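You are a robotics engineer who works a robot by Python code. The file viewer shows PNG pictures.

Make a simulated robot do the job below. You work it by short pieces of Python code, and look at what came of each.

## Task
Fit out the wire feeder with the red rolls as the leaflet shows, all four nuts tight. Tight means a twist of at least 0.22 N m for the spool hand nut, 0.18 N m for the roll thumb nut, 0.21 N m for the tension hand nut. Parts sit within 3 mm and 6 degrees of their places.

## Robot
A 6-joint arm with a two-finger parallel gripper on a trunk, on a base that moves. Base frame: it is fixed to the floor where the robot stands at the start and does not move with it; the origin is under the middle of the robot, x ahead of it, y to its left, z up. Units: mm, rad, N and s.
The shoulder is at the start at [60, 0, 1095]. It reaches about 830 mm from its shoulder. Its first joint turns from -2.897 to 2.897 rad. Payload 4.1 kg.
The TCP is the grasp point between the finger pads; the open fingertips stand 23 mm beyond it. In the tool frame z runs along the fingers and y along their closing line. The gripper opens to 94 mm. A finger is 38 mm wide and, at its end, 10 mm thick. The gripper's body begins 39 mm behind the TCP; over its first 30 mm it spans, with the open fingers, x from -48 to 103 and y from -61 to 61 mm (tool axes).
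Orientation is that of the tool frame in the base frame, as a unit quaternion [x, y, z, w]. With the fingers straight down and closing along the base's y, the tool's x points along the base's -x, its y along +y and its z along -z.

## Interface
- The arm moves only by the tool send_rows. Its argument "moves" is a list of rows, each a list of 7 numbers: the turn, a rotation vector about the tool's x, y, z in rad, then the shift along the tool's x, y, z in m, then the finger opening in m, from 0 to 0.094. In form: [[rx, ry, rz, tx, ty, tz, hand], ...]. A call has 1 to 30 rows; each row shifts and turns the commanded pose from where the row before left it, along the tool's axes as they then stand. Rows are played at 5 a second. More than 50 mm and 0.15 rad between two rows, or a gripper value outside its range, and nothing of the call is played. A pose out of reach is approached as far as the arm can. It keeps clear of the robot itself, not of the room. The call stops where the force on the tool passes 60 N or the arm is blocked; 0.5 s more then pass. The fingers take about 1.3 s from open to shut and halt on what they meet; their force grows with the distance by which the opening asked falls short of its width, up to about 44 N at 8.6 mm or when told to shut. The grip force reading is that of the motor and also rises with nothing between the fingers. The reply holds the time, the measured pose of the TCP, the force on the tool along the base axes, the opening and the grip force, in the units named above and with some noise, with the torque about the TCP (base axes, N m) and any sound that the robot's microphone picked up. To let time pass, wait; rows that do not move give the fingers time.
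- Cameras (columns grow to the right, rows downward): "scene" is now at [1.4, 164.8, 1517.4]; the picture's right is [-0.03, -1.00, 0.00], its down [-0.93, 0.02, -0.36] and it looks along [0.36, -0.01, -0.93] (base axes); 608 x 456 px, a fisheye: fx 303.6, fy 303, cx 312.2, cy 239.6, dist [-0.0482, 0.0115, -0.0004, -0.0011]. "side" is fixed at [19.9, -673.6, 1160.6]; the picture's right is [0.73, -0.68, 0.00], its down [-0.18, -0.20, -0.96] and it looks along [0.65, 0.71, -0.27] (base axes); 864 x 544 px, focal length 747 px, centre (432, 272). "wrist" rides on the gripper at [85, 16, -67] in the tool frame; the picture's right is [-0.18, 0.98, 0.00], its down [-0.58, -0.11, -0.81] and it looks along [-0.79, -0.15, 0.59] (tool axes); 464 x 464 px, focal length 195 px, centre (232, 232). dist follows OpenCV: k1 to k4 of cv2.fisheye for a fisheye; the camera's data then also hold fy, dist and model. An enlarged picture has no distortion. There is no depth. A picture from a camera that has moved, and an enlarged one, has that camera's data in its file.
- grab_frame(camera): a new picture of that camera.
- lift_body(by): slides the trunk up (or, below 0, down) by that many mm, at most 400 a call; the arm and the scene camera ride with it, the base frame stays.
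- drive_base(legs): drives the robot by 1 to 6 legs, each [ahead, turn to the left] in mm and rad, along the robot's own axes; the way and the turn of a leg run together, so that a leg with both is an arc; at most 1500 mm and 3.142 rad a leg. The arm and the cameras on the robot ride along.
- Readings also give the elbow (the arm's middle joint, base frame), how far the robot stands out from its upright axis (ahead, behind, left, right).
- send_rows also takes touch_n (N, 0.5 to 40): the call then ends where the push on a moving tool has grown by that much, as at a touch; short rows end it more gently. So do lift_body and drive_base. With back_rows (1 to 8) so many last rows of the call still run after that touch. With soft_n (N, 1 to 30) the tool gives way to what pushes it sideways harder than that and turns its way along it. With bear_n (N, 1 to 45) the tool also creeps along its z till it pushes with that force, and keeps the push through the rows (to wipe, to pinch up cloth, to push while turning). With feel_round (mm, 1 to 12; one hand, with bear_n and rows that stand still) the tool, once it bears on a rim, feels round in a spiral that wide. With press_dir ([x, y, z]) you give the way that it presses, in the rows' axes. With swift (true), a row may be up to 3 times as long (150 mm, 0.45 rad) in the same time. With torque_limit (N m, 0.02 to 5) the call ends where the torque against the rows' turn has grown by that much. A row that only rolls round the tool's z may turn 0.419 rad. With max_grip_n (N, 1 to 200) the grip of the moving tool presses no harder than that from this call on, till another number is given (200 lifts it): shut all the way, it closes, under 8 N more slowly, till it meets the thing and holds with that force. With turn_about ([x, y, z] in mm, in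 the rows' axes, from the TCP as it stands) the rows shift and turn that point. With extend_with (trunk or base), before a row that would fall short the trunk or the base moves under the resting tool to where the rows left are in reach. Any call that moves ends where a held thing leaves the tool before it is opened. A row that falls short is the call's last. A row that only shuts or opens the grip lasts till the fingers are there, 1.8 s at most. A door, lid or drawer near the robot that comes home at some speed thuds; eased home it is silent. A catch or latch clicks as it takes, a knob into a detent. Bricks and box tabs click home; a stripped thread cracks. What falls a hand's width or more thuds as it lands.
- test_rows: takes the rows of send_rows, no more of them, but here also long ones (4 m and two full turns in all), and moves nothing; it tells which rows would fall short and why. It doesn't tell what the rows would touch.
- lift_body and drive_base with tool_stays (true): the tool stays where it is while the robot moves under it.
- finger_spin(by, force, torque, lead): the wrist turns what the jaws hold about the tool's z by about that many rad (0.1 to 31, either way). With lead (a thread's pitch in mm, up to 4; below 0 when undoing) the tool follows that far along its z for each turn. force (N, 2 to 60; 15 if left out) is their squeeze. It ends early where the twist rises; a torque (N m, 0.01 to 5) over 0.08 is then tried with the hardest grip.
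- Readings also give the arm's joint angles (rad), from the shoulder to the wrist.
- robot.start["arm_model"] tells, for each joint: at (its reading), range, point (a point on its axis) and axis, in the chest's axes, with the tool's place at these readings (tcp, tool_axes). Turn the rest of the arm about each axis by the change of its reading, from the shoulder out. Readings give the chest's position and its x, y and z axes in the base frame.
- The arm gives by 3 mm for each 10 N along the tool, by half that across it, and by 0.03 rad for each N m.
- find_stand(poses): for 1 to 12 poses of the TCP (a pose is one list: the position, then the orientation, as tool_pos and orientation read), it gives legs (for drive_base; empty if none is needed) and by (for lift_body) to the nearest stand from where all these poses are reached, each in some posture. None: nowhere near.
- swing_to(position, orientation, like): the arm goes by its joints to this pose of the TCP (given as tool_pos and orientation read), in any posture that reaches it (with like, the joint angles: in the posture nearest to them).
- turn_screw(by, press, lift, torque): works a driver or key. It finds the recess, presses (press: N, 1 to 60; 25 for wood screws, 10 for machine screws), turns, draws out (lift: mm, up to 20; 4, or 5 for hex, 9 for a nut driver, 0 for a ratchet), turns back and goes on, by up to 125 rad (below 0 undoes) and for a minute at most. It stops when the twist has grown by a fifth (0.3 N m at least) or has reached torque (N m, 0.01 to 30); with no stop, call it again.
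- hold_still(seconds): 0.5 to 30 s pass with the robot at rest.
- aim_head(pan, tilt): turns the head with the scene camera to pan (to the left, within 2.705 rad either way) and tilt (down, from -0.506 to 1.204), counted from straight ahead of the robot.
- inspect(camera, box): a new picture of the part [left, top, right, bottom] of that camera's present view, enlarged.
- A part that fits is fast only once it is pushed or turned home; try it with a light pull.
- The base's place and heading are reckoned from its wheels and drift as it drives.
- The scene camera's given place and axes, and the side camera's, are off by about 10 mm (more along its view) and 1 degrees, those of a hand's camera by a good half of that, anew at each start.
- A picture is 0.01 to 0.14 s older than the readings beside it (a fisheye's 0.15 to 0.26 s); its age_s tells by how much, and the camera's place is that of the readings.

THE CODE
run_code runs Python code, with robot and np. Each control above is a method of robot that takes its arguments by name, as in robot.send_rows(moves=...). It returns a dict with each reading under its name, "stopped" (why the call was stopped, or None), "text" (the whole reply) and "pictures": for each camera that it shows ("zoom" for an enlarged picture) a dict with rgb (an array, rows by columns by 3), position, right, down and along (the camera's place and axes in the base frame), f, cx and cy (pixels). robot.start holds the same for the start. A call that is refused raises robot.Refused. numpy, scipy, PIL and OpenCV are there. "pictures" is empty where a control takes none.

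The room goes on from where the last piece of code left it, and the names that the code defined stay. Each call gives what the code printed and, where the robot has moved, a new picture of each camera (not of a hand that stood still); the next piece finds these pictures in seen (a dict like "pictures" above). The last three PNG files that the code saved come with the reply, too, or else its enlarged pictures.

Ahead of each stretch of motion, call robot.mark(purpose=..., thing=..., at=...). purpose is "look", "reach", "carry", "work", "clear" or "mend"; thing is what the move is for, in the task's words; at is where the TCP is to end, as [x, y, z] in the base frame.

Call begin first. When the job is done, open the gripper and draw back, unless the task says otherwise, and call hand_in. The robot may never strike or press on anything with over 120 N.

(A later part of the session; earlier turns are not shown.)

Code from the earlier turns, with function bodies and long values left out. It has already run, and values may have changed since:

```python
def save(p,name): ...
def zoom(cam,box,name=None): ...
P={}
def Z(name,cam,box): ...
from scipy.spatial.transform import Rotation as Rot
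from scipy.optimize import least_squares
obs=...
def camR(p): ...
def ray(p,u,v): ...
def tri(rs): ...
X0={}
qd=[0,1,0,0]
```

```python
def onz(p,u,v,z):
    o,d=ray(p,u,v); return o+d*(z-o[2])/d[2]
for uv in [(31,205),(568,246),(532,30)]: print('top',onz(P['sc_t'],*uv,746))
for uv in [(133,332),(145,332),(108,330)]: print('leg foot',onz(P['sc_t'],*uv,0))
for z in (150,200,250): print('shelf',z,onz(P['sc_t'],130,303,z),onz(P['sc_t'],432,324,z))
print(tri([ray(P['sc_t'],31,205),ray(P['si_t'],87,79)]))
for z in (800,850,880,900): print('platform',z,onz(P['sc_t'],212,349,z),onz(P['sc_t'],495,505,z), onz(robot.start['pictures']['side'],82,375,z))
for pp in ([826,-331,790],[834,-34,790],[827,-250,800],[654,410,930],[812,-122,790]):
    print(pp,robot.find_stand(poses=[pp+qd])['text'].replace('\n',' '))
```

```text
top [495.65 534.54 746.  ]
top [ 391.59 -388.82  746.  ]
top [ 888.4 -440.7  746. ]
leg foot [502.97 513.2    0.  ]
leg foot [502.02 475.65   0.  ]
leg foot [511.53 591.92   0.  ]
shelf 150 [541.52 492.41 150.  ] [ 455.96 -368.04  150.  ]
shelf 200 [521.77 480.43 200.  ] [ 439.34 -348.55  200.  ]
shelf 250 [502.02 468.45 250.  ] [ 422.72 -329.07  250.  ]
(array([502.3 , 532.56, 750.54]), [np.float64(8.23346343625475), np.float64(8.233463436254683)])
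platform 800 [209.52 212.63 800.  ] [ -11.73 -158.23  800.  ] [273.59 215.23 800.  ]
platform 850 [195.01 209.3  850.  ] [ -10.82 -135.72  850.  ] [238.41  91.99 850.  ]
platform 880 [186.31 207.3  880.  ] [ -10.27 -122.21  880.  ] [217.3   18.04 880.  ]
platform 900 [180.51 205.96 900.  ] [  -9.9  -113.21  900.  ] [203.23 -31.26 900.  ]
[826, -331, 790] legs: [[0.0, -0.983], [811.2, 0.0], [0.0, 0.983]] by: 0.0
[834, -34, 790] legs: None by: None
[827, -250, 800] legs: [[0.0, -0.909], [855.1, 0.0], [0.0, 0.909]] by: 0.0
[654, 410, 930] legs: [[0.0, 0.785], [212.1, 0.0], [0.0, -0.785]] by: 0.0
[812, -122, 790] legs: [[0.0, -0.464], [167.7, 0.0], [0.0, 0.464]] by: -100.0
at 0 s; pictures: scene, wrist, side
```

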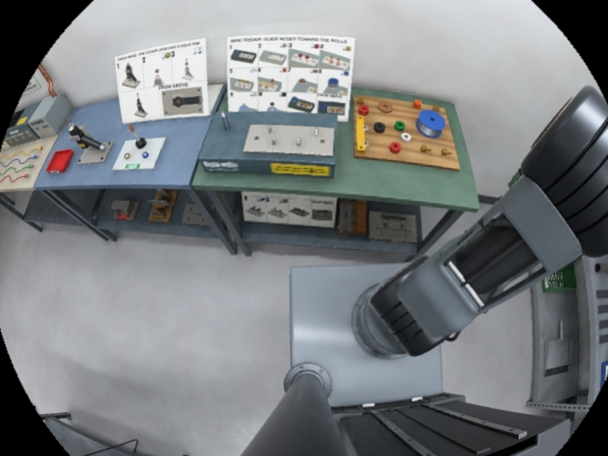

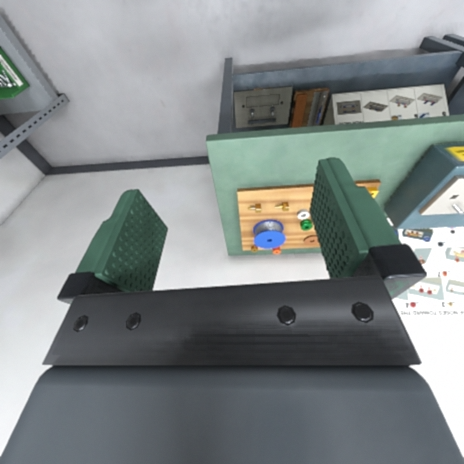

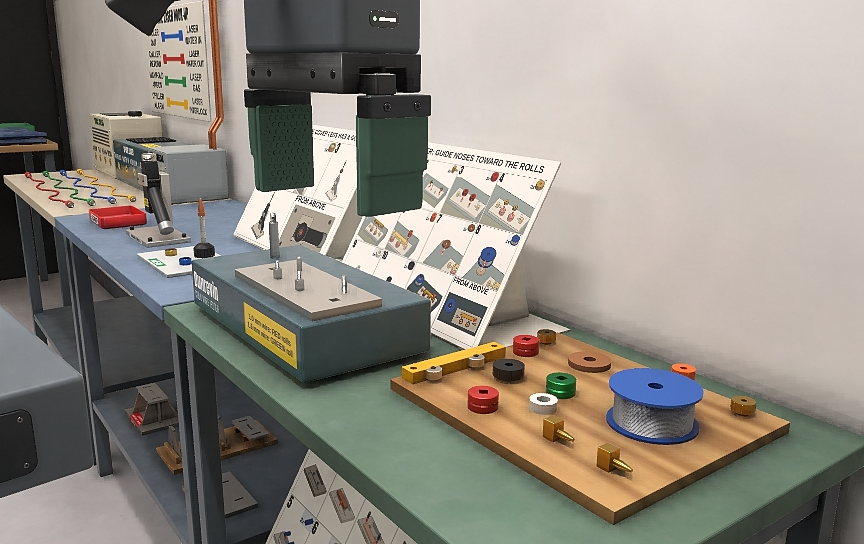

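```python
def cell(r):
    L=r.get('legs'); 
    if L is None: return None
    x=y=h=0
    for a,t in L:
        if abs(t)<1e-6: x+=a*np.cos(h); y+=a*np.sin(h)
        else: h+=t
    return round(x),round(y),round(h,2),r.get('by')
th=-0.112; nv=np.array([np.cos(th),np.sin(th)]); tv=np.array([-np.sin(th),np.cos(th)])
for y in (-450,-375,-300,-225,-150,-75):
    c=cell(robot.find_stand(poses=[[800,y,790]+qd])); print(y,c, None if c is None else np.array(c[:2])@nv)
for y in (75,150,225,300,375,450,525):
    c=cell(robot.find_stand(poses=[[875,y,790]+qd])); print(y,c, None if c is None else np.array(c[:2])@nv)
for x in (815,820,825,830):
    print(x,cell(robot.find_stand(poses=[[x,0,790]+qd])))
p0=np.array([267.6,-309.1,1102.5])
for R_ in (620,635,645,650,655):
    d=np.array([60+R_,0,918])-p0
    r=robot.test_rows(moves=[[0,0,0,-d[0]/1000,d[1]/1000,-d[2]/1000,0.09]]); print(R_,r['text'])
```

```text
-450 (300, -675, 0.0, 0.0) 373.5624107790756
-375 (375, -675, 0.0, 0.0) 448.09250229831514
-300 (450, -675, 0.0, 0.0) 522.6225938175546
-225 (525, -675, 0.0, 0.0) 597.1526853367942
-150 (150, -75, 0.0, -100.0) 157.44263244982542
-75 (150, -75, 0.0, -100.0) 157.44263244982542
75 None None
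150 None None
225 None None
300 None None
375 (225, 525, 0.0, -100.0) 164.91312867829384
450 (225, 525, 0.0, -100.0) 164.91312867829384
525 (225, 525, 0.0, -100.0) 164.91312867829384
815 (150, 0, 0, -100.0)
820 (150, 0, 0, -100.0)
825 (150, 0, 0, -100.0)
830 None
620 every row is in reach
635 every row is in reach
645 every row is in reach
650 every row is in reach
655 every row is in reach
at 0 s; pictures: scene, wrist, side
```

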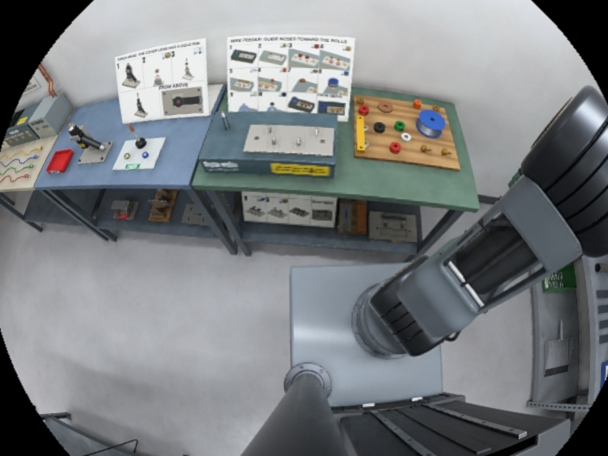

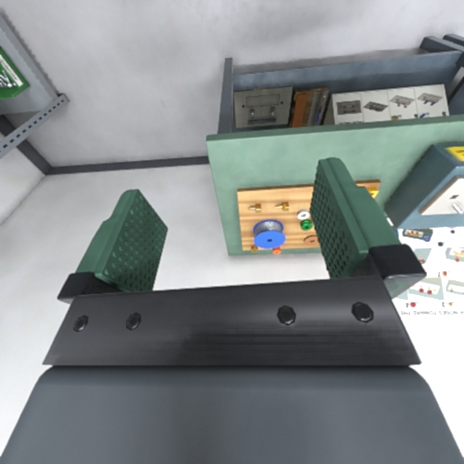

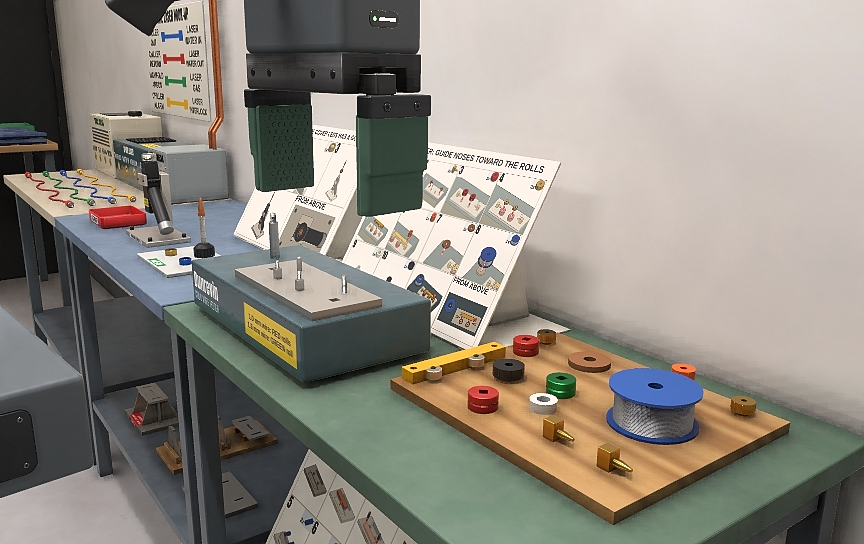

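```python
for R_ in (660,670,690):
    d=np.array([60+R_,0,918])-p0
    r=robot.test_rows(moves=[[0,0,0,-d[0]/1000,d[1]/1000,-d[2]/1000,0.09]]); print(R_,r['text'])
Z('tmp1','scene',[220,240,400,420]); Z('tmp2','side',[0,290,300,544]); Z('sc_l','scene',[215,25,375,185])
```

```text
660 would fall short: row 1 (row 1: the arm is stretched; short by 9.0 mm and 0.0 rad; no clear posture reaches the last pose from here; it does with the base 100.0 mm ahead and 0.0 to the left; it does with the tool turned by [0.367, -0.367, 0.0] rad about the base axes; with extend_with the robot looks for a place from which the rows are in reach)
670 would fall short: row 1 (row 1: the arm is stretched; short by 22.0 mm and 0.0 rad; no clear posture reaches the last pose from here; it does with the base 100.0 mm ahead and 0.0 to the left; it does with the tool turned by [0.0, -0.524, 0.0] rad about the base axes; with extend_with the robot looks for a place from which the rows are in reach)
690 would fall short: row 1 (row 1: the arm is stretched; short by 47.0 mm and 0.0 rad; no clear posture reaches the last pose from here; it does with the base 100.0 mm ahead and 0.0 to the left; it does with the tool turned by [0.0, -0.524, 0.0] rad about the base axes; with extend_with the robot looks for a place from which the rows are in reach)
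tmp1 (608, 608, 3) 842.1 311.9 -1.3 [   1.4  164.8 1517.4] [-0.03 -1.    0.  ] [-0.93  0.02 -0.36] [ 0.36 -0.01 -0.93]
tmp2 (544, 864, 3) 1600.5 925.2 -38.6 [  19.9 -673.6 1160.6] [ 0.73 -0.68  0.  ] [-0.18 -0.2  -0.96] [ 0.65  0.71 -0.27]
sc_l (608, 608, 3) 808.1 367.7 755.5 [   1.4  164.8 1517.4] [-0.03 -1.    0.  ] [-0.93  0.02 -0.36] [ 0.36 -0.01 -0.93]
at 0 s; pictures: scene, wrist, side, tmp1.png, tmp2.png, sc_l.png
```

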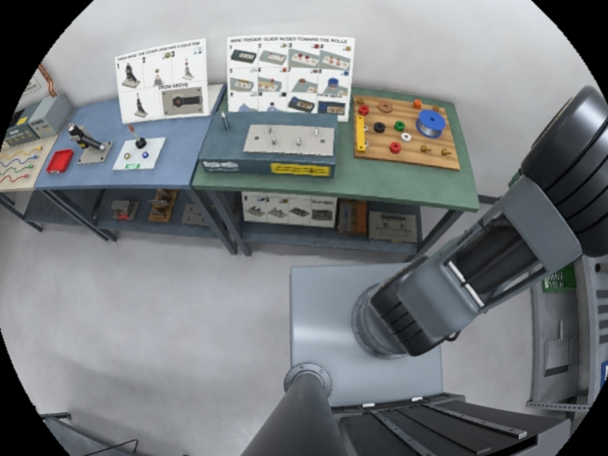

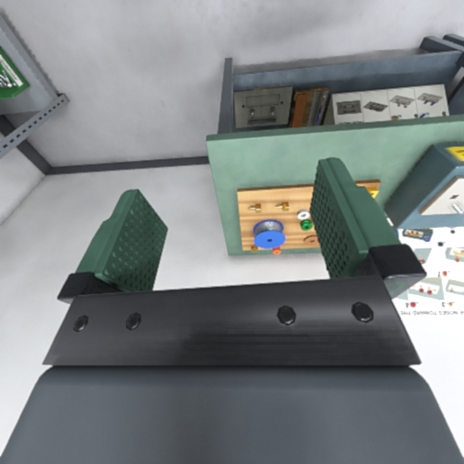

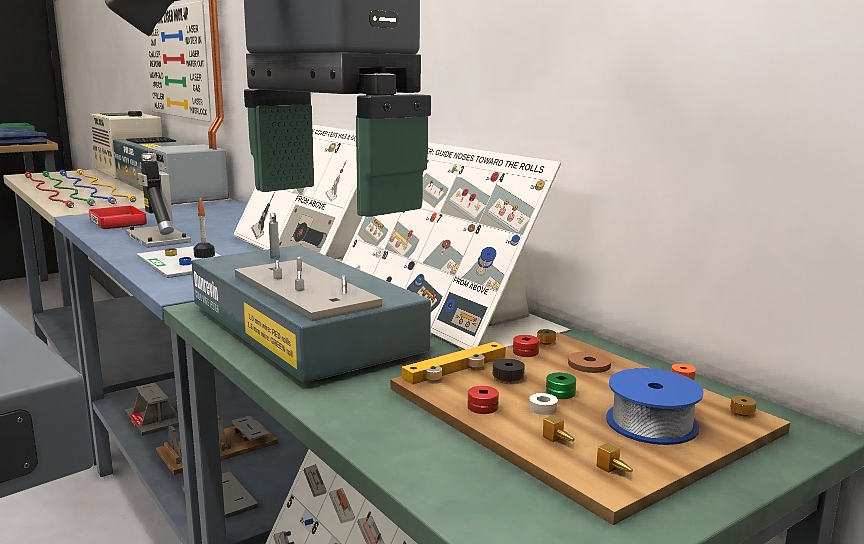

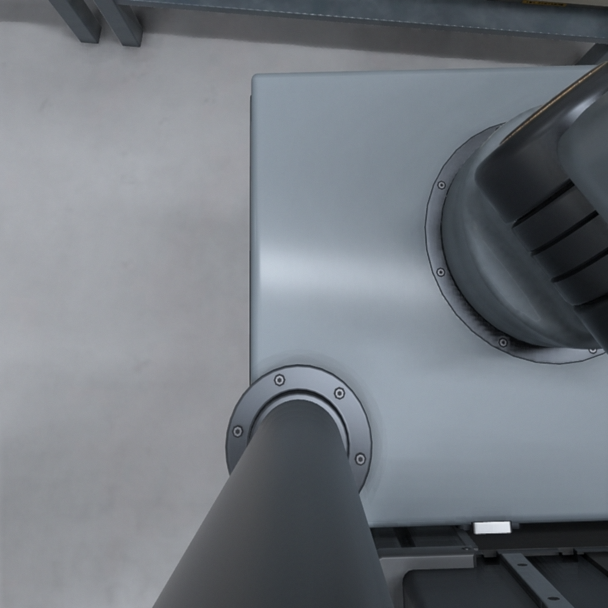

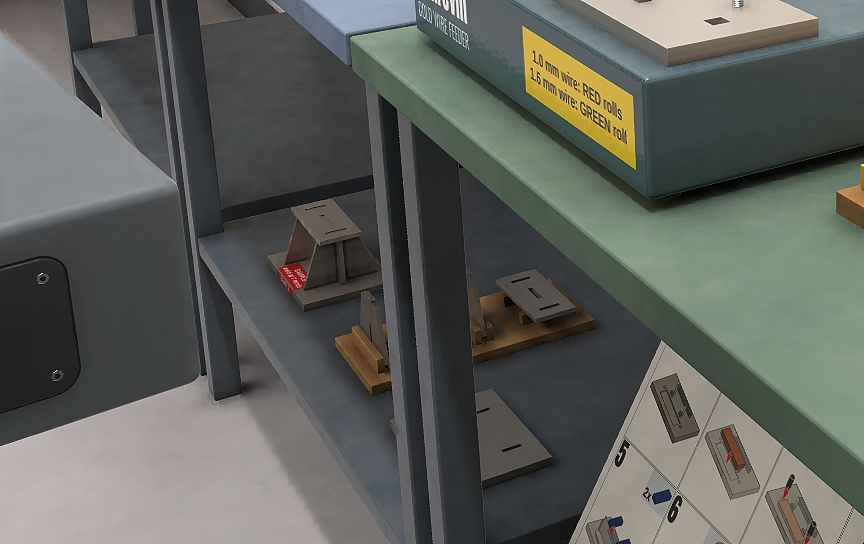

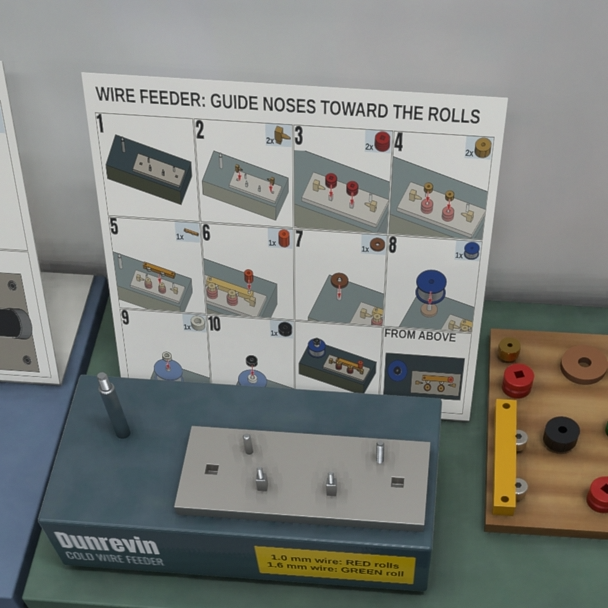

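```python
Z('wr_fl','wrist',[50,175,190,315]); Z('wr_fr','wrist',[295,150,435,290]); Z('si_g2','side',[240,110,440,236])
```

```text
wr_fl (464, 464, 3) 647.4 603.2 188.9 [ 184.1 -292.6 1170.2] [ 0.18  0.98 -0.  ] [ 0.58 -0.11  0.81] [ 0.79 -0.15 -0.59]
wr_fr (464, 464, 3) 647.4 -208.8 271.8 [ 184.1 -292.6 1170.2] [ 0.18  0.98 -0.  ] [ 0.58 -0.11  0.81] [ 0.79 -0.15 -0.59]
si_g2 (544, 864, 3) 3226.5 829.2 699.4 [  19.9 -673.6 1160.6] [ 0.73 -0.68  0.  ] [-0.18 -0.2  -0.96] [ 0.65  0.71 -0.27]
at 0 s; pictures: wr_fl.png, wr_fr.png, si_g2.png
```

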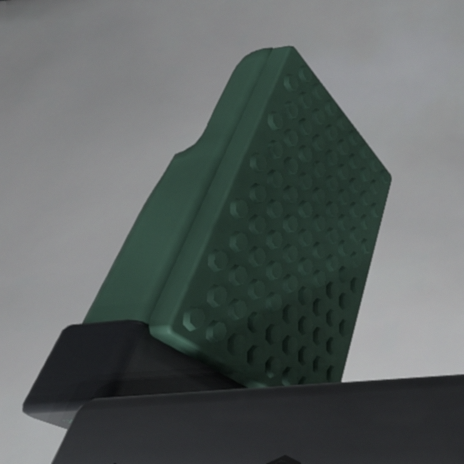

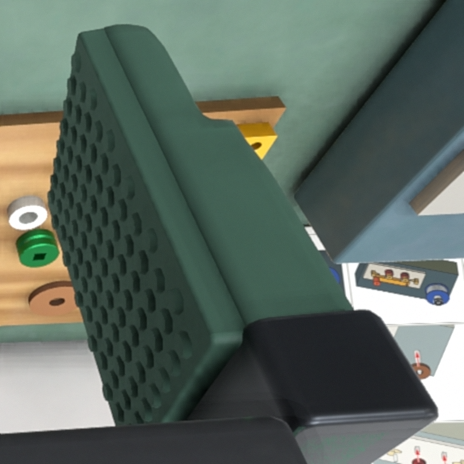

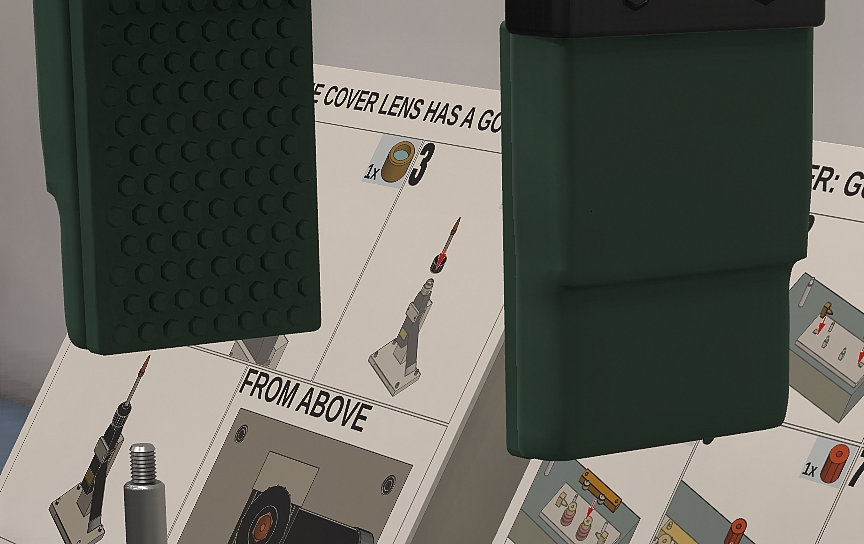

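```python
def kind(n): return {'sc':'scene','si':'side','wr':'wrist'}[n[:2]]
obs['pl_FR'].append(('wr_f',424,163)); obs['pl_BR'].append(('wr_f',266,347)); obs['sock2'].append(('wr_f',419,265)); obs['stud_top'].append(('wr_f',452,338))
obs['bd_FL'].append(('wr_f',80,196)); obs['arm_h1'].append(('wr_f',38,251))
obs['bd_FR']=[('sc_b2',462,559),('wr_b',52,93)]
obs['tb_FL']=[('sc_t',31,205),('si_t',87,79)]
obs['spin_bot']=[('sc_f1',133,235),('si_f1',282,296)]
P['si_0']=robot.start['pictures']['side']
obs['bd_FR'].append(('si_0',614,513))
obs['lf_TR']=[('sc_l',508,98),('si_0',561,161)]
obs['lf_BR']=[('sc_l',470,417),('si_t',695,160)]
tcp0=np.array([268.0,-308.8,1102.5]); Rt0=np.diag([-1.,1,-1])
fing=[('wr_fl',293,45,(19,-46.9,23)),('wr_fl',393,177,(-19,-46.9,23)),('wr_fr',79,32,(19,46.9,23)),('wr_fr',49,200,(-19,46.9,23)),
      ('si_g2',100,357,(19,46.9,23)),('si_g2',321,331,(-19,46.9,23)),('si_g2',506,455,(19,-46.9,23))]
def corr(p,c):
    R=camR(p); U,_,Vt=np.linalg.svd(R); R=U@Vt
    return np.array(p['position'],float)+R@c[:3], R@Rot.from_rotvec(c[3:]).as_matrix()
def prj(p,c,X):
    o,R=corr(p,c); q=(np.asarray(X,float)-o)@R
    return np.stack([p['f']*q[...,0]/q[...,2]+p['cx'],p['f']*q[...,1]/q[...,2]+p['cy']],-1)
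names=list(obs)
for k in names: X0[k]=tri([ray(P[n],u,w) for n,u,w in obs[k]])[0]
def res(x):
    C={'scene':x[:6],'side':x[6:12],'wrist':x[12:18]}; X=dict(zip(names,x[18:].reshape(-1,3))); r=[]
    for k in names:
        for n,u,v in obs[k]: r+=list((prj(P[n],C[kind(n)],X[k])-(u,v))/(1.0 if k not in('tb_FL','spin_bot','lf_BR','lf_TR') else 3))
    for n,u,v,q in fing: r+=list((prj(P[n],C[kind(n)],tcp0+Rt0@np.array(q))-(u,v))/4)
    for c,s in (('scene',1),('side',1),('wrist',.55)): r+=list(C[c][:3]/(7*s))+list(C[c][3:]/(0.011*s))
    for grp in (['pl_FL','pl_BL','pl_FR','pl_BR','sock2'],['bd_FL','bd_FR','bd_BL','bd_BR'],['redA','redB','green'],['g1','g2'],['nutA','nutB'],['arm_h1','arm_h2']):
        z=np.array([X[k][2] for k in grp]); r+=list((z-z.mean())/0.2)
    return np.array(r)
x0=np.r_[np.zeros(18),np.concatenate([X0[k] for k in names])]
s=least_squares(res,x0,loss='soft_l1',x_scale='jac'); x=s.x
np.set_printoptions(precision=4); print(x[:18].reshape(3,6),s.cost); np.set_printoptions(precision=1)
cov=np.linalg.inv(s.jac.T@s.jac); sd=np.sqrt(np.diag(cov))
X1=dict(zip(names,x[18:].reshape(-1,3))); C={'scene':x[:6],'side':x[6:12],'wrist':x[12:18]}
e=X1['bd_FL']-X1['bd_FR']; th=-np.arctan2(e[0],e[1]); e=X1['pl_FL']-X1['pl_FR']; print('th',th,-np.arctan2(e[0],e[1]))
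nv=np.array([np.cos(th),np.sin(th)]); tv=np.array([-np.sin(th),np.cos(th)])
for i,k in enumerate(names): print(k,X1[k],'nt',np.array([X1[k][:2]@nv,X1[k][:2]@tv]),sd[18+3*i:21+3*i],[ (prj(P[n],C[kind(n)],X1[k])-(u,v)) for n,u,v in obs[k]])
for n,u,v,q in fing: print(n,prj(P[n],C[kind(n)],tcp0+Rt0@np.array(q))-(u,v))
def cray(n,u,v):
    p=P[n]; o,R=corr(p,C[kind(n)]); d=R@np.array([(u-p['cx'])/p['f'],(v-p['cy'])/p['f'],1]); return o,d/np.linalg.norm(d)
def conz(n,u,v,z):
    o,d=cray(n,u,v); return o+d*(z-o[2])/d[2]
for nm,uv,z in [('edgeR',(568,246),X1['tb_FL'][2]),('back',(532,30),X1['tb_FL'][2]),('leg',(145,332),0),('leg',(133,332),0)]:
    q=conz('sc_t',*uv,z); print(nm,q,q[:2]@nv,q[:2]@tv)
```

```text
[[ 5.5859  1.7744  0.8511  0.0105 -0.0001  0.0002]
 [-7.2289  4.2248  4.5175  0.0064 -0.0009 -0.0099]
 [ 1.8164 -3.9278  7.8408  0.0004 -0.007   0.0053]] 55.72246381528834
th -0.10221823837668532 -0.11288315334749507
spin_top [646.9 404.1 918.7] nt [602.3 468. ] [6.  7.1 2.1] [array([-0.2,  0.9]), array([ 0.4, -0.4])]
pin_top [607.2 266.7 877. ] nt [576.8 327.3] [5.1 5.8 2.4] [array([-0. ,  0.1]), array([ 0. , -0.1]), array([-0.,  0.])]
sh1_top [560.3 251.7 882.6] nt [531.7 307.6] [4.7 5.7 2.3] [array([-0. , -0.4]), array([ 0.2, -0.2]), array([-0.3,  0.3])]
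sh2_top [552.3 181.5 882.8] nt [530.9 236.9] [4.4 5.1 2.3] [array([ 0.1, -0.2]), array([-0.1,  0.1])]
stud_top [591.6 131.7 880. ] nt [575.1 191.4] [4.6 4.7 2.3] [array([ 0.5, -1.3]), array([-0.3,  1.3]), array([0.6, 1. ])]
pl_FL [538.8 340.  855.4] nt [501.3 393.2] [4.9 6.5 2.5] [array([-0.1, -0.1]), array([0. , 0.2])]
pl_BL [641.2 328.4 855.4] nt [604.3 392.1] [5.7 6.4 2.5] [array([-0.2,  2.6]), array([ 0.4, -0.6])]
pl_FR [510.5  90.  855.4] nt [498.6 141.6] [3.8 4.3 2.5] [array([0.6, 0. ]), array([0.2, 0.9]), array([14.6, 15.9])]
pl_BR [615.   79.1 855.3] nt [603.7 141.5] [4.6 4.3 2.5] [array([-0.3,  0.5]), array([ 0. , -1.4]), array([-1.2, -0.9])]
sock2 [563.8 114.9 855.4] nt [549.2 171.9] [4.3 4.5 2.5] [array([-0.6,  0.1]), array([-0. , -0.5]), array([-1.5, -1.5])]
arm_h1 [595.1  -8.  788.1] nt [592.8  52.8] [4.3 3.6 3.1] [array([-0.5, -0.1]), array([-0.1, -0.2]), array([-1.4, -0.6])]
arm_h2 [729.8 -21.7 788. ] nt [728.2  52.9] [5.5 3.7 3.1] [array([-0. ,  0.3]), array([ 0.1, -0.2])]
redA [ 602.8 -121.6  792.3] nt [612.1 -59.5] [4.1 2.8 3.1] [array([ 0.1, -0.6]), array([-0.1,  0.2])]
redB [773.9 -40.9 792.3] nt [774.   38.3] [5.9 3.7 3.1] [array([ 0.1, -0. ]), array([-0. , -0.1])]
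nutA [825.8 -34.8 788.2] nt [825.   49.6] [6.5 3.9 3.2] [array([ 0.1, -0.2]), array([-0.1,  0. ])]
nutB [ 816.9 -330.3  788.2] nt [ 846.4 -245.2] [6.2 2.9 3.1] [array([ 0.1, -0.3]), array([-0.1,  0.2]), array([ 0.1, -0. ])]
orange [ 821.  -251.   802.2] nt [ 842.4 -165.9] [6.2 3.  3. ] [array([-0.1, -0.1]), array([ 0.3, -0.3]), array([-0.1,  0.2]), array([ 0.1, -0.1])]
black [690.3 -83.  790.2] nt [695.1 -12.2] [5.  3.2 3.1] [array([-0. ,  0.1]), array([ 0., -0.])]
green [ 703.  -157.   792.4] nt [715.3 -84.5] [5.1 2.8 3.1] [array([ 0. , -0.2]), array([0. , 0.1]), array([ 0.2, -0.4])]
white [ 653.2 -170.1  784.4] nt [ 667.1 -102.6] [4.6 2.6 3.1] [array([ 0.1, -0.4]), array([-0.2,  0.2]), array([-0.1,  0.3])]
brown [ 804.8 -125.4  780. ] nt [813.4 -42.6] [6.1 3.3 3.2] [array([-0.2,  0.3]), array([ 0.1, -0.3]), array([-0.2, -0.8])]
spool [ 716.4 -274.4  817.3] nt [ 740.6 -199.9] [5.1 2.5 2.8] [array([ 0.1, -0.2]), array([-0.1,  0.2]), array([-0. ,  0.3])]
g1 [ 605.3 -222.6  793.8] nt [ 624.9 -159.6] [4.1 2.2 3. ] [array([-0.6,  2.4]), array([ 0., -0.]), array([-0.5,  1.8])]
g2 [ 597.7 -297.4  793.8] nt [ 625.  -234.9] [4. 2. 3.] [array([0.3, 2.1]), array([ 0.2, -0.1]), array([1.4, 0.8])]
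bd_FL [574.5  13.2 771.7] nt [570.2  71.8] [4.2 3.7 3.3] [array([ 0.5, -1. ]), array([0. , 0.3]), array([ 0.9, -0.2])]
bd_BR [ 836.2 -377.2  771.7] nt [ 870.4 -289.9] [6.4 3.1 3.3] [array([-0.5,  0.7]), array([ 0.2, -0.3]), array([-0.5,  0.1])]
bd_BL [872.8 -17.9 771.7] nt [870.1  71.3] [7.  4.1 3.3] [array([ 0.3, -0.7]), array([-0.2,  0.2])]
bd_FR [ 537.6 -346.5  771.7] nt [ 570.2 -289.8] [3.4 1.7 3.3] [array([-0.1,  0.2]), array([-0. , -0.3]), array([ 0.6, -0.7])]
tb_FL [500.4 525.4 757. ] nt [444.2 573.7] [ 6.7 10.6  5.2] [array([ 0.2, -1.4]), array([-0.5,  0.4])]
spin_bot [647.  404.4 843.4] nt [602.4 468.3] [6.2 7.3 2.9] [array([-0.1,  0.4]), array([ 0.2, -0.2])]
lf_TR [ 882.     0.5 1024.8] nt [877.4  90.5] [8.9 5.  3.7] [array([ 0.2, -0.3]), array([-0.4,  0.6])]
lf_BR [731.1  18.6 771.6] nt [725.4  93.1] [6.8 5.  4.4] [array([ 0.2, -0.7]), array([-0.3,  0.4])]
wr_fl [ 1.1 -3.4]
wr_fl [3.4 1.2]
wr_fr [-0.9 -4.7]
wr_fr [-2.7  4.1]
si_g2 [ 1.6 -0.2]
si_g2 [ 4.8 -0.5]
si_g2 [-5.3 -0.6]
edgeR [ 393.8 -388.5  757. ] 431.3674870289238 -346.2763381142668
back [ 891.3 -444.   757. ] 931.8996711417116 -350.6941788250085
leg [517.7 470.7   0. ] 466.9986213549295 521.091942670258
leg [518.7 508.4   0. ] 464.10479373899983 558.6366044950183
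at 0 s; pictures: none, as the robot has not moved
```

```python
np.set_printoptions(precision=2)
for i in range(3):
    r=robot.grab_frame(camera='wrist'); print({k:v for k,v in r.items() if k not in('pictures',)}, r['pictures']['wrist']['position'],r['pictures']['wrist']['right'].tolist())
for i in range(3):
    r=robot.test_rows(moves=[[0,0,0,0,0,0,0.09]]); print({k:v for k,v in r.items() if k not in('pictures',)})
def Rz(a): return Rot.from_rotvec([0,0,a]).as_matrix()
RD=np.diag([-1.,1,-1])
def Rtool(psi): return Rz(psi)@RD
def yaw_of(R): return np.arctan2(-R[0,1],R[1,1])
def plan(p0,R0,wps,op0,op1=None,v=40.,w=0.13,blend=35.,psi0=None,opfrac=(0,0.7),ease=True):
    """wps: list of (pos, psi). Returns rows for one flowing path; the tool ends upright."""
    if psi0 is None: psi0=yaw_of(R0)
    pts=[np.r_[p0,psi0]]+[np.r_[np.array(p,float),a] for p,a in wps]
    dense=[pts[0]]
    for i in range(1,len(pts)-1):
        a,b,c=pts[i-1],pts[i],pts[i+1]
        la=max(np.linalg.norm((b-a)[:3]),1e-6); lc=max(np.linalg.norm((c-b)[:3]),1e-6)
        s0=b+(a-b)*min(blend/la,0.5); s1=b+(c-b)*min(blend/lc,0.5)
        for u in np.linspace(0,1,12): dense.append((1-u)**2*s0+2*u*(1-u)*b+u*u*s1)
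    dense.append(pts[-1]); dense=np.array(dense); d=np.diff(dense,axis=0)
    cost=np.maximum(np.linalg.norm(d[:,:3],axis=1)/v,np.abs(d[:,3])/w)+1e-9; S=np.r_[0,np.cumsum(cost)]
    N=int(np.ceil(S[-1]))+(2 if ease and S[-1]>1 else 0); N=max(N,1)
    wt=np.ones(N)
    if ease and N>=4: wt[0]=wt[-1]=0.35; wt[1]=wt[-2]=0.75
    elif ease and N==3: wt[0]=wt[-1]=0.6
    u=np.cumsum(wt)/wt.sum()*S[-1]
    tilt=Rot.from_matrix(R0@Rtool(psi0).T).as_rotvec()
    rows=[];pp=np.array(p0,float);RR=R0
    if op1 is None: op1=op0
    for i,s_ in enumerate(u):
        q=np.array([np.interp(s_,S,dense[:,j]) for j in range(4)]); fr=(i+1)/N
        Rn=Rot.from_rotvec(tilt*(1-fr)).as_matrix()@Rtool(q[3])
        o=op0+(op1-op0)*np.clip((fr-opfrac[0])/(opfrac[1]-opfrac[0]),0,1)
        rows.append([float(z) for z in (*Rot.from_matrix(RR.T@Rn).as_rotvec(),*(RR.T@(q[:3]-pp)/1000),o/1000)]); pp=q[:3];RR=Rn
    return rows
LOG=[]
def rep(r,full=False):
    global last
    last=r; LOG.append({k:v for k,v in r.items() if k!='pictures'})
    R=Rot.from_quat(r['orientation']).as_matrix()
    print('t',r['time'],'pos',r['tool_pos'],'psi %.4f'%yaw_of(R),'zax',np.round(R[:2,2],4).tolist(),'F',r['wrist_force'],'T',r['ft_torque'],'op',r['opening'],r['grip_force'],'stopped',r['stopped'])
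    if full or r['stopped']: print(r['text'])
rows=plan(tcp0,Rt0,[([449,-40,1060],-np.pi/2)],93.8,44); print(len(rows)); print(robot.test_rows(moves=rows)['text'])
```

```text
{'stopped': None, 'text': 'taken', 'taken': ''} [ 184.1 -292.6 1170.2] [0.1837, 0.983, -0.0021]
{'stopped': None, 'text': 'taken', 'taken': ''} [ 184.1 -292.6 1170.2] [0.1837, 0.983, -0.0021]
{'stopped': None, 'text': 'taken', 'taken': ''} [ 184.1 -292.6 1170.2] [0.1837, 0.983, -0.0021]
{'stopped': None, 'text': 'every row is in reach', 'every row is in reach': ''}
{'stopped': None, 'text': 'every row is in reach', 'every row is in reach': ''}
{'stopped': None, 'text': 'every row is in reach', 'every row is in reach': ''}
15
every row is in reach
at 0 s; pictures: scene, wrist, side
```

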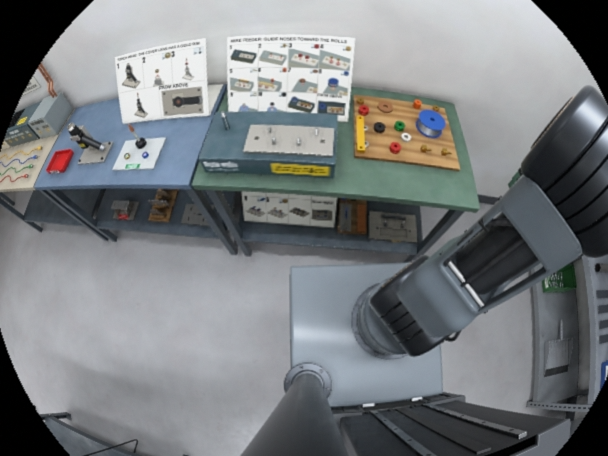

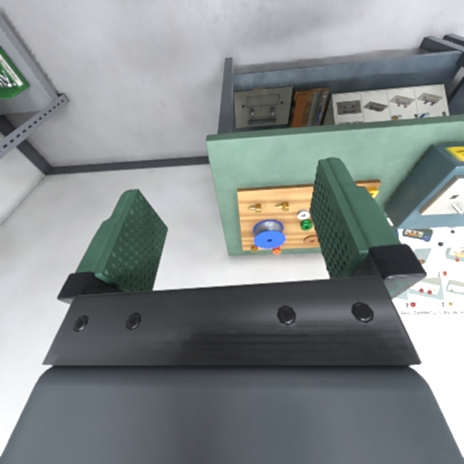

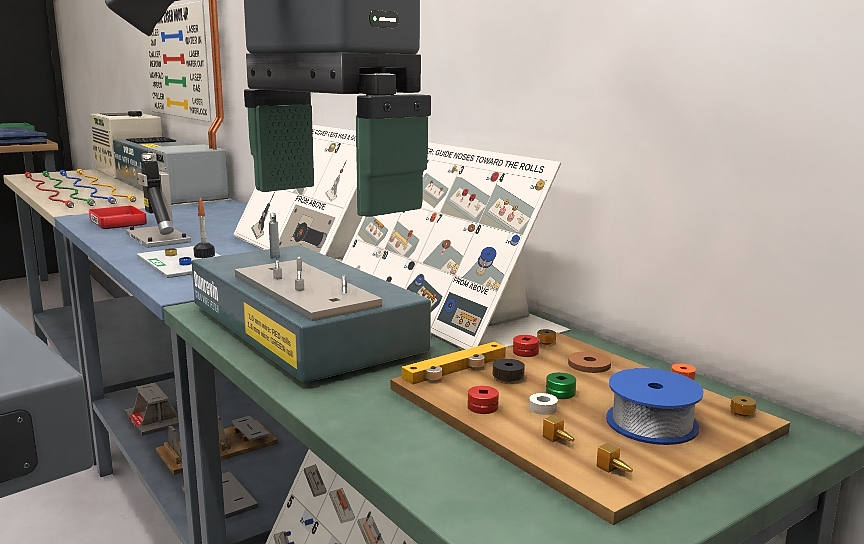

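```python
robot.mark(purpose='reach',thing='first wire guide',at=[605,-222,810])
r=robot.send_rows(moves=rows); rep(r,True)
print({k:v for k,v in r['pictures']['wrist'].items() if k!='rgb'})
print({k:v for k,v in r['pictures']['scene'].items() if k!='rgb'})
```

```text
t 3.5 pos [448.6, -39.6, 1059.7] psi -1.5736 zax [-0.0014, 0.0014] F [-0.4, -0.1, 0.3] T [0.0, 0.0, -0.01] op 44.2 0.1 stopped None
time: 3.5
tool_pos: [448.6, -39.6, 1059.7]
orientation: [0.708, 0.706, 0.0, -0.001]
wrist_force: [-0.4, -0.1, 0.3]
ft_torque: [0.0, 0.0, -0.01]
opening: 44.2
grip_force: 0.1
joint angles: [0.101, 0.182, 0.0, 1.983, 0.002, 0.979, 1.47]
elbow: [151.9, -8.1, 1395.4]
joints allow a turn about the tool's z of: [1.396, -4.363]
trunk travel left (down, up): [-525.0, 65.0]
robot x, y, heading: [-1.3, -1.9, -0.001]
stands out: [497.0, 255.0, 277.0, 268.0]
chest position: [0.7, 1.7, 1094.9]
chest axes: [[1.0, 0.0, 0.0], [0.0, 1.0, -0.0001], [0.0, 0.0001, 1.0]]
head pan, tilt: [-0.024, 1.201]
Traceback (most recent call last):
  File "code18", line 4, in <module>
    print({k:v for k,v in r['pictures']['wrist'].items() if k!='rgb'})
                          ~~~~~~~~~~~~~^^^^^^^^^
KeyError: 'wrist'
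at 3 s; pictures: scene, wrist, side
```

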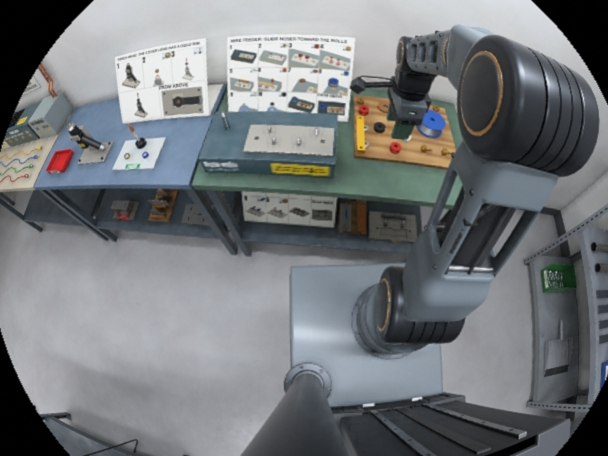

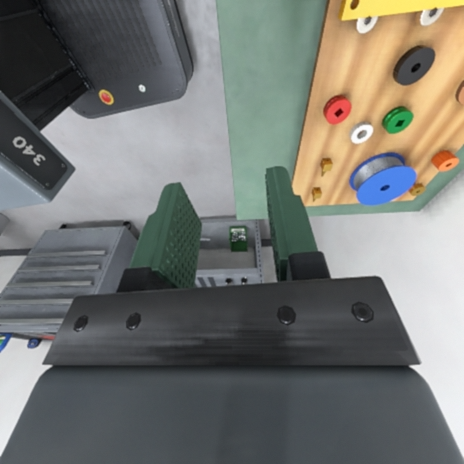

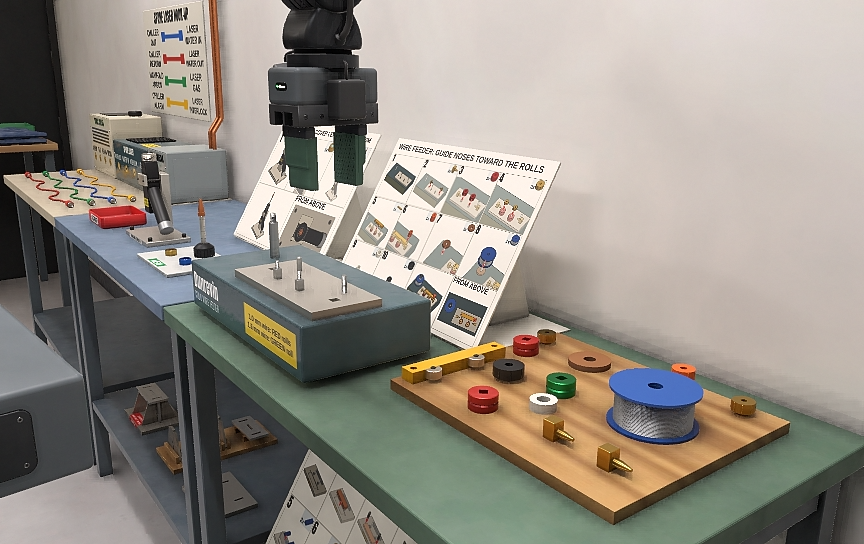

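```python
np.set_printoptions(precision=4)
TP={}
def Z(name,cam,box,quiet=True):
    P[name]=zoom(cam,box,name+'.png'); TP[name]=(np.array(last['tool_pos'],float),Rot.from_quat(last['orientation']).as_matrix(),last['opening'],STAND); p=P[name]
    if not quiet: print(name,p['rgb'].shape,p['f'],p['cx'],p['cy'],p['position'],p['right'],p['down'],p['along'])
    return p
STAND=0
Z('wr1_a','wrist',[300,75,464,239],False); Z('wr1_b','wrist',[324,0,464,140]); Z('wr1_c','wrist',[0,0,240,240])
tp,tR,_,_=TP['wr1_a']; print(tR.T@(P['wr1_a']['position']-tp)); print(tR.T@camR(P['wr1_a'])); print(Rt0.T@camR(P['wr_b']))
```

```text
wr1_a (464, 464, 3) 552.6 -192.4 444.2 [ 466.7   45.2 1126.8] [ 0.9825 -0.1861 -0.0018] [-0.1086 -0.5815  0.8063] [-0.1511 -0.792  -0.5915]
[ 84.9456  17.7651 -67.0053]
[[-0.1833 -0.5807 -0.7933]
 [ 0.983  -0.1081 -0.148 ]
 [ 0.0001 -0.807   0.5906]]
[[-0.1837 -0.582  -0.7922]
 [ 0.983  -0.1071 -0.1494]
 [ 0.0021 -0.8061  0.5917]]
at 3 s; pictures: wr1_a.png, wr1_b.png, wr1_c.png
```

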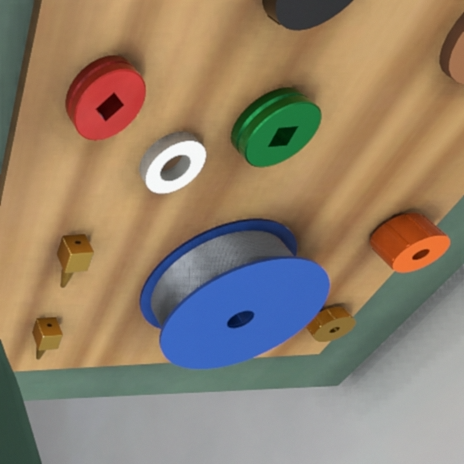

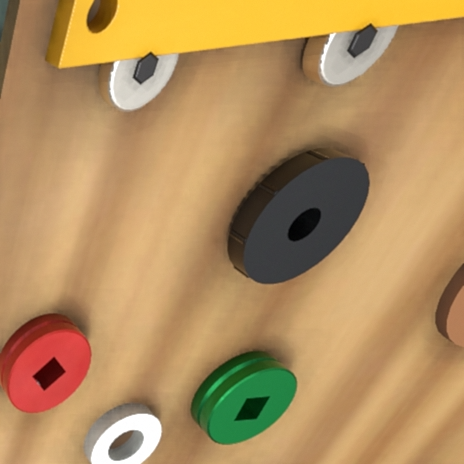

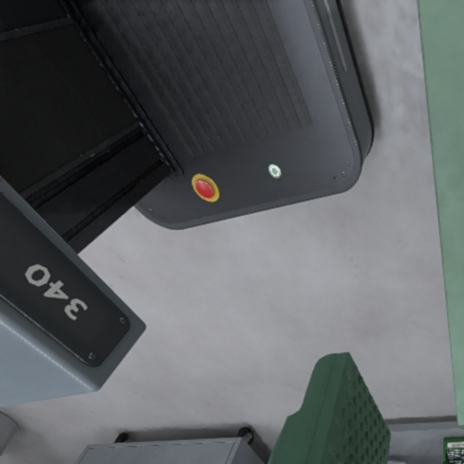

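```python
Z('wr1_f','wrist',[130,150,340,300]); Z('si1_g','side',[250,100,394,191+5]); Z('sc1_g','scene',[365,75,445,155],False)
```

```text
sc1_g (608, 608, 3) 1591.7 -271.8 1071.5 [   1.4  164.9 1517.4] [-0.0251 -0.9997  0.0001] [-0.9317  0.0234 -0.3624] [ 0.3623 -0.0092 -0.932 ]
at 3 s; pictures: wr1_f.png, si1_g.png, sc1_g.png
```

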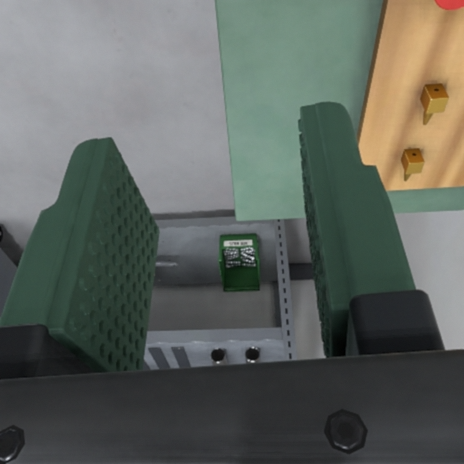

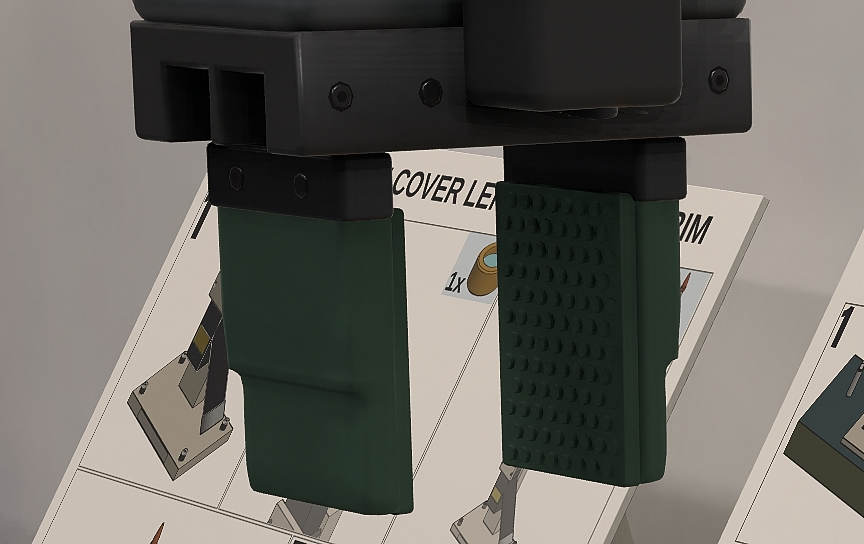

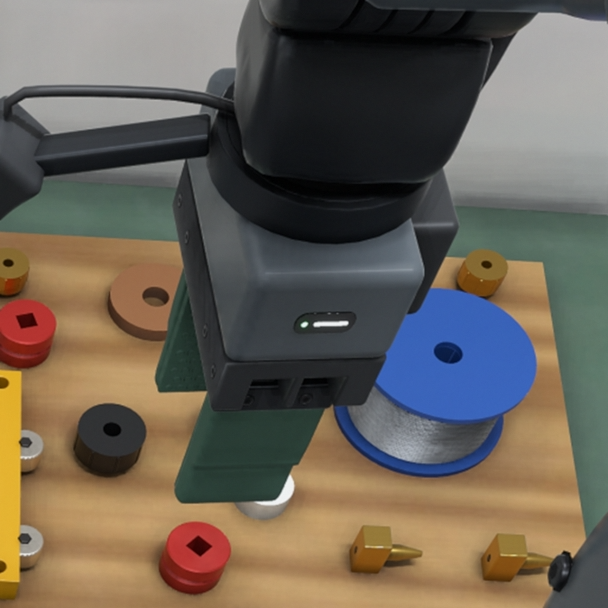

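```python
np.set_printoptions(precision=1)
for z in (0,50,100,150,200,250,300):
    print(z,'right edge',conz('wr1_c',260,211,z),'top front',conz('wr1_c',335,70,z),'outer front',conz('wr1_c',356,60,z),conz('wr1_c',373,125,z),'rear',conz('wr1_c',137,208,z))
obs['redA']+=[('wr1_a',109,106.5),('wr1_b',49,373)]; obs['green']+=[('wr1_a',283,137),('wr1_b',252,408.5)]; obs['white']+=[('wr1_a',175,168),('wr1_b',124.5,445)]
obs['spool']+=[('wr1_a',241,319.5)]; obs['orange']+=[('wr1_a',420.5,254.5)]; obs['nutB']+=[('wr1_a',334.5,329.5)]; obs['black']+=[('wr1_b',304.5,224)]
obs['g1']+=[('wr1_a',79.5,261)]; obs['g2']+=[('wr1_a',50,341)]
obs['pl_FR']=obs['pl_FR'][:2]
for k in ('redA','green','white','spool','orange','nutB','black','g1','g2'): print(k,[ (prj(P[n],C[kind(n)],X1[k])-(u,v)) for n,u,v in obs[k] if n.startswith('wr1')])
```

```text
0 right edge [-119.2 -293.3    0. ] top front [197.  -78.9   0. ] outer front [246.4 -73.5   0. ] [ 243.9 -180.8    0. ] rear [-439.1 -222.6    0. ]
50 right edge [ -93.  -278.4   50. ] top front [209.1 -73.5  50. ] outer front [256.3 -68.4  50. ] [ 253.9 -170.8   50. ] rear [-398.6 -210.8   50. ]
100 right edge [ -66.8 -263.5  100. ] top front [221.2 -68.2 100. ] outer front [266.2 -63.3 100. ] [ 263.9 -160.9  100. ] rear [-358. -199.  100.]
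150 right edge [ -40.5 -248.5  150. ] top front [233.3 -62.8 150. ] outer front [276.1 -58.1 150. ] [ 273.9 -151.   150. ] rear [-317.5 -187.2  150. ]
200 right edge [ -14.3 -233.6  200. ] top front [245.4 -57.5 200. ] outer front [286. -53. 200.] [ 283.9 -141.1  200. ] rear [-277.  -175.5  200. ]
250 right edge [  11.9 -218.6  250. ] top front [257.5 -52.1 250. ] outer front [295.9 -47.9 250. ] [ 293.9 -131.2  250. ] rear [-236.5 -163.7  250. ]
300 right edge [  38.1 -203.7  300. ] top front [269.6 -46.7 300. ] outer front [305.7 -42.8 300. ] [ 303.9 -121.3  300. ] rear [-196.  -151.9  300. ]
redA [array([ 1.5, -1.2]), array([ 1. , -1.1])]
green [array([ 1.6, -2.4]), array([ 1.9, -2.3])]
white [array([ 0.7, -0.9]), array([ 1.9, -0.7])]
spool [array([ 1.5, -1. ])]
orange [array([ 3. , -2.6])]
nutB [array([ 1.9, -1. ])]
black [array([ 1.7, -4.3])]
g1 [array([0.5, 1.3])]
g2 [array([1.5, 2. ])]
at 3 s; pictures: none, as the robot has not moved
```

```python
robot.mark(purpose='reach',thing='first wire guide',at=[605,-222,810])
r=robot.drive_base(legs=[[0,-1.2],[63.6,0],[110*1.086,1.086],[55,0]]); rep(r,True)
if not r['stopped']:
    r=robot.lift_body(by=-85); rep(r,True)
```

```text
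t 10.8 pos [596.8, -253.1, 1060.5] psi -1.7308 zax [-0.0011, 0.0043] F [-0.7, -0.6, 0.0] T [0.02, -0.03, -0.02] op 44.2 0.0 stopped None
time: 10.8
tool_pos: [596.8, -253.1, 1060.5]
orientation: [0.761, 0.648, 0.001, -0.002]
wrist_force: [-0.7, -0.6, 0.0]
ft_torque: [0.02, -0.03, -0.02]
opening: 44.2
grip_force: 0.0
joint angles: [0.105, 0.18, 0.0, 1.983, 0.003, 0.981, 1.466]
elbow: [311.4, -174.4, 1398.3]
trunk travel left (down, up): [-525.0, 65.0]
robot x, y, heading: [161.8, -142.2, -0.158]
stands out: [496.0, 257.0, 276.0, 268.0]
chest position: [160.1, -141.9, 1094.6]
chest axes: [[0.9874, -0.158, 0.0009], [0.158, 0.9874, 0.0], [-0.0009, 0.0001, 1.0]]
head pan, tilt: [-0.024, 1.201]
t 12.4 pos [596.5, -252.1, 976.3] psi -1.7308 zax [-0.0011, 0.0043] F [-0.7, -0.6, 0.7] T [0.02, 0.02, 0.0] op 44.2 0.1 stopped None
time: 12.4
tool_pos: [596.5, -252.1, 976.3]
orientation: [0.761, 0.648, 0.001, -0.002]
wrist_force: [-0.7, -0.6, 0.7]
ft_torque: [0.02, 0.02, 0.0]
opening: 44.2
grip_force: 0.1
joint angles: [0.103, 0.178, 0.0, 1.981, 0.003, 0.983, 1.466]
elbow: [309.1, -174.3, 1311.0]
trunk travel left (down, up): [-440.0, 150.0]
robot x, y, heading: [161.8, -142.2, -0.158]
stands out: [497.0, 258.0, 276.0, 268.0]
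chest position: [159.2, -142.8, 1009.2]
chest axes: [[0.9876, -0.1573, 0.0], [0.1573, 0.9876, 0.0], [0.0, 0.0, 1.0]]
head pan, tilt: [-0.024, 1.201]
at 12 s; pictures: scene, wrist, side
```

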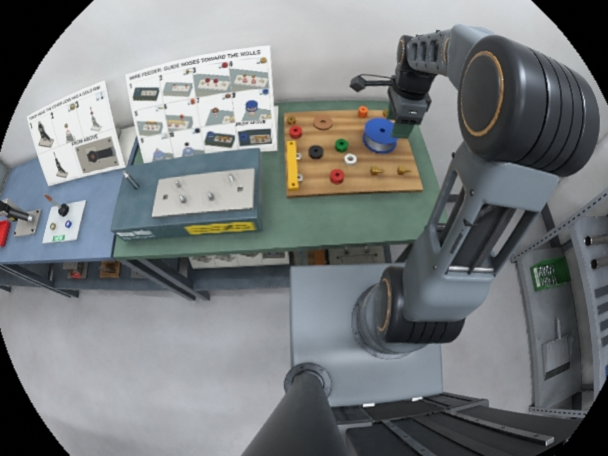

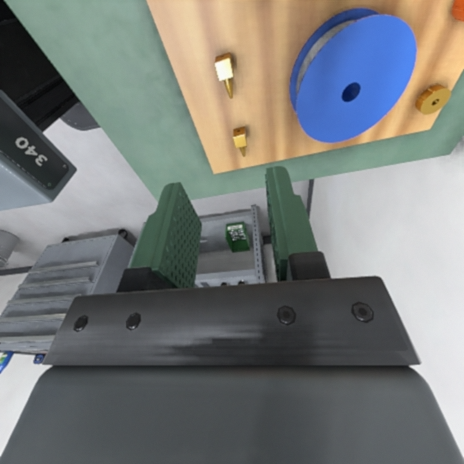

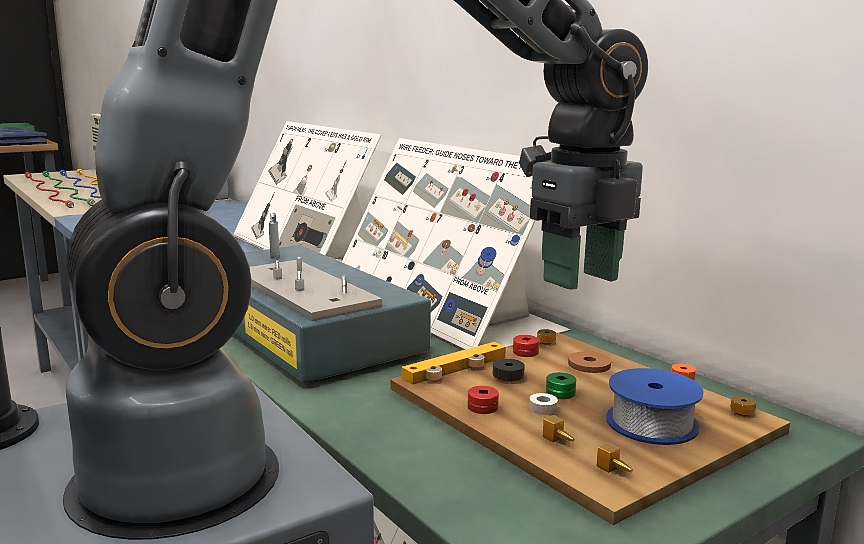

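```python
STAND=1; np.set_printoptions(precision=4)
Z('sc2_f1','scene',[110,160,200,230],False); Z('sc2_f2','scene',[175,158,265,228]); Z('sc2_b1','scene',[278,108,368,200])
```

```text
sc2_f1 (608, 608, 3) 1360.8 1138.6 551.3 [ 188.    20.9 1432.1] [-0.1821 -0.9833  0.    ] [-0.9165  0.1697 -0.3623] [ 0.3563 -0.066  -0.932 ]
at 12 s; pictures: sc2_f1.png, sc2_f2.png, sc2_b1.png
```

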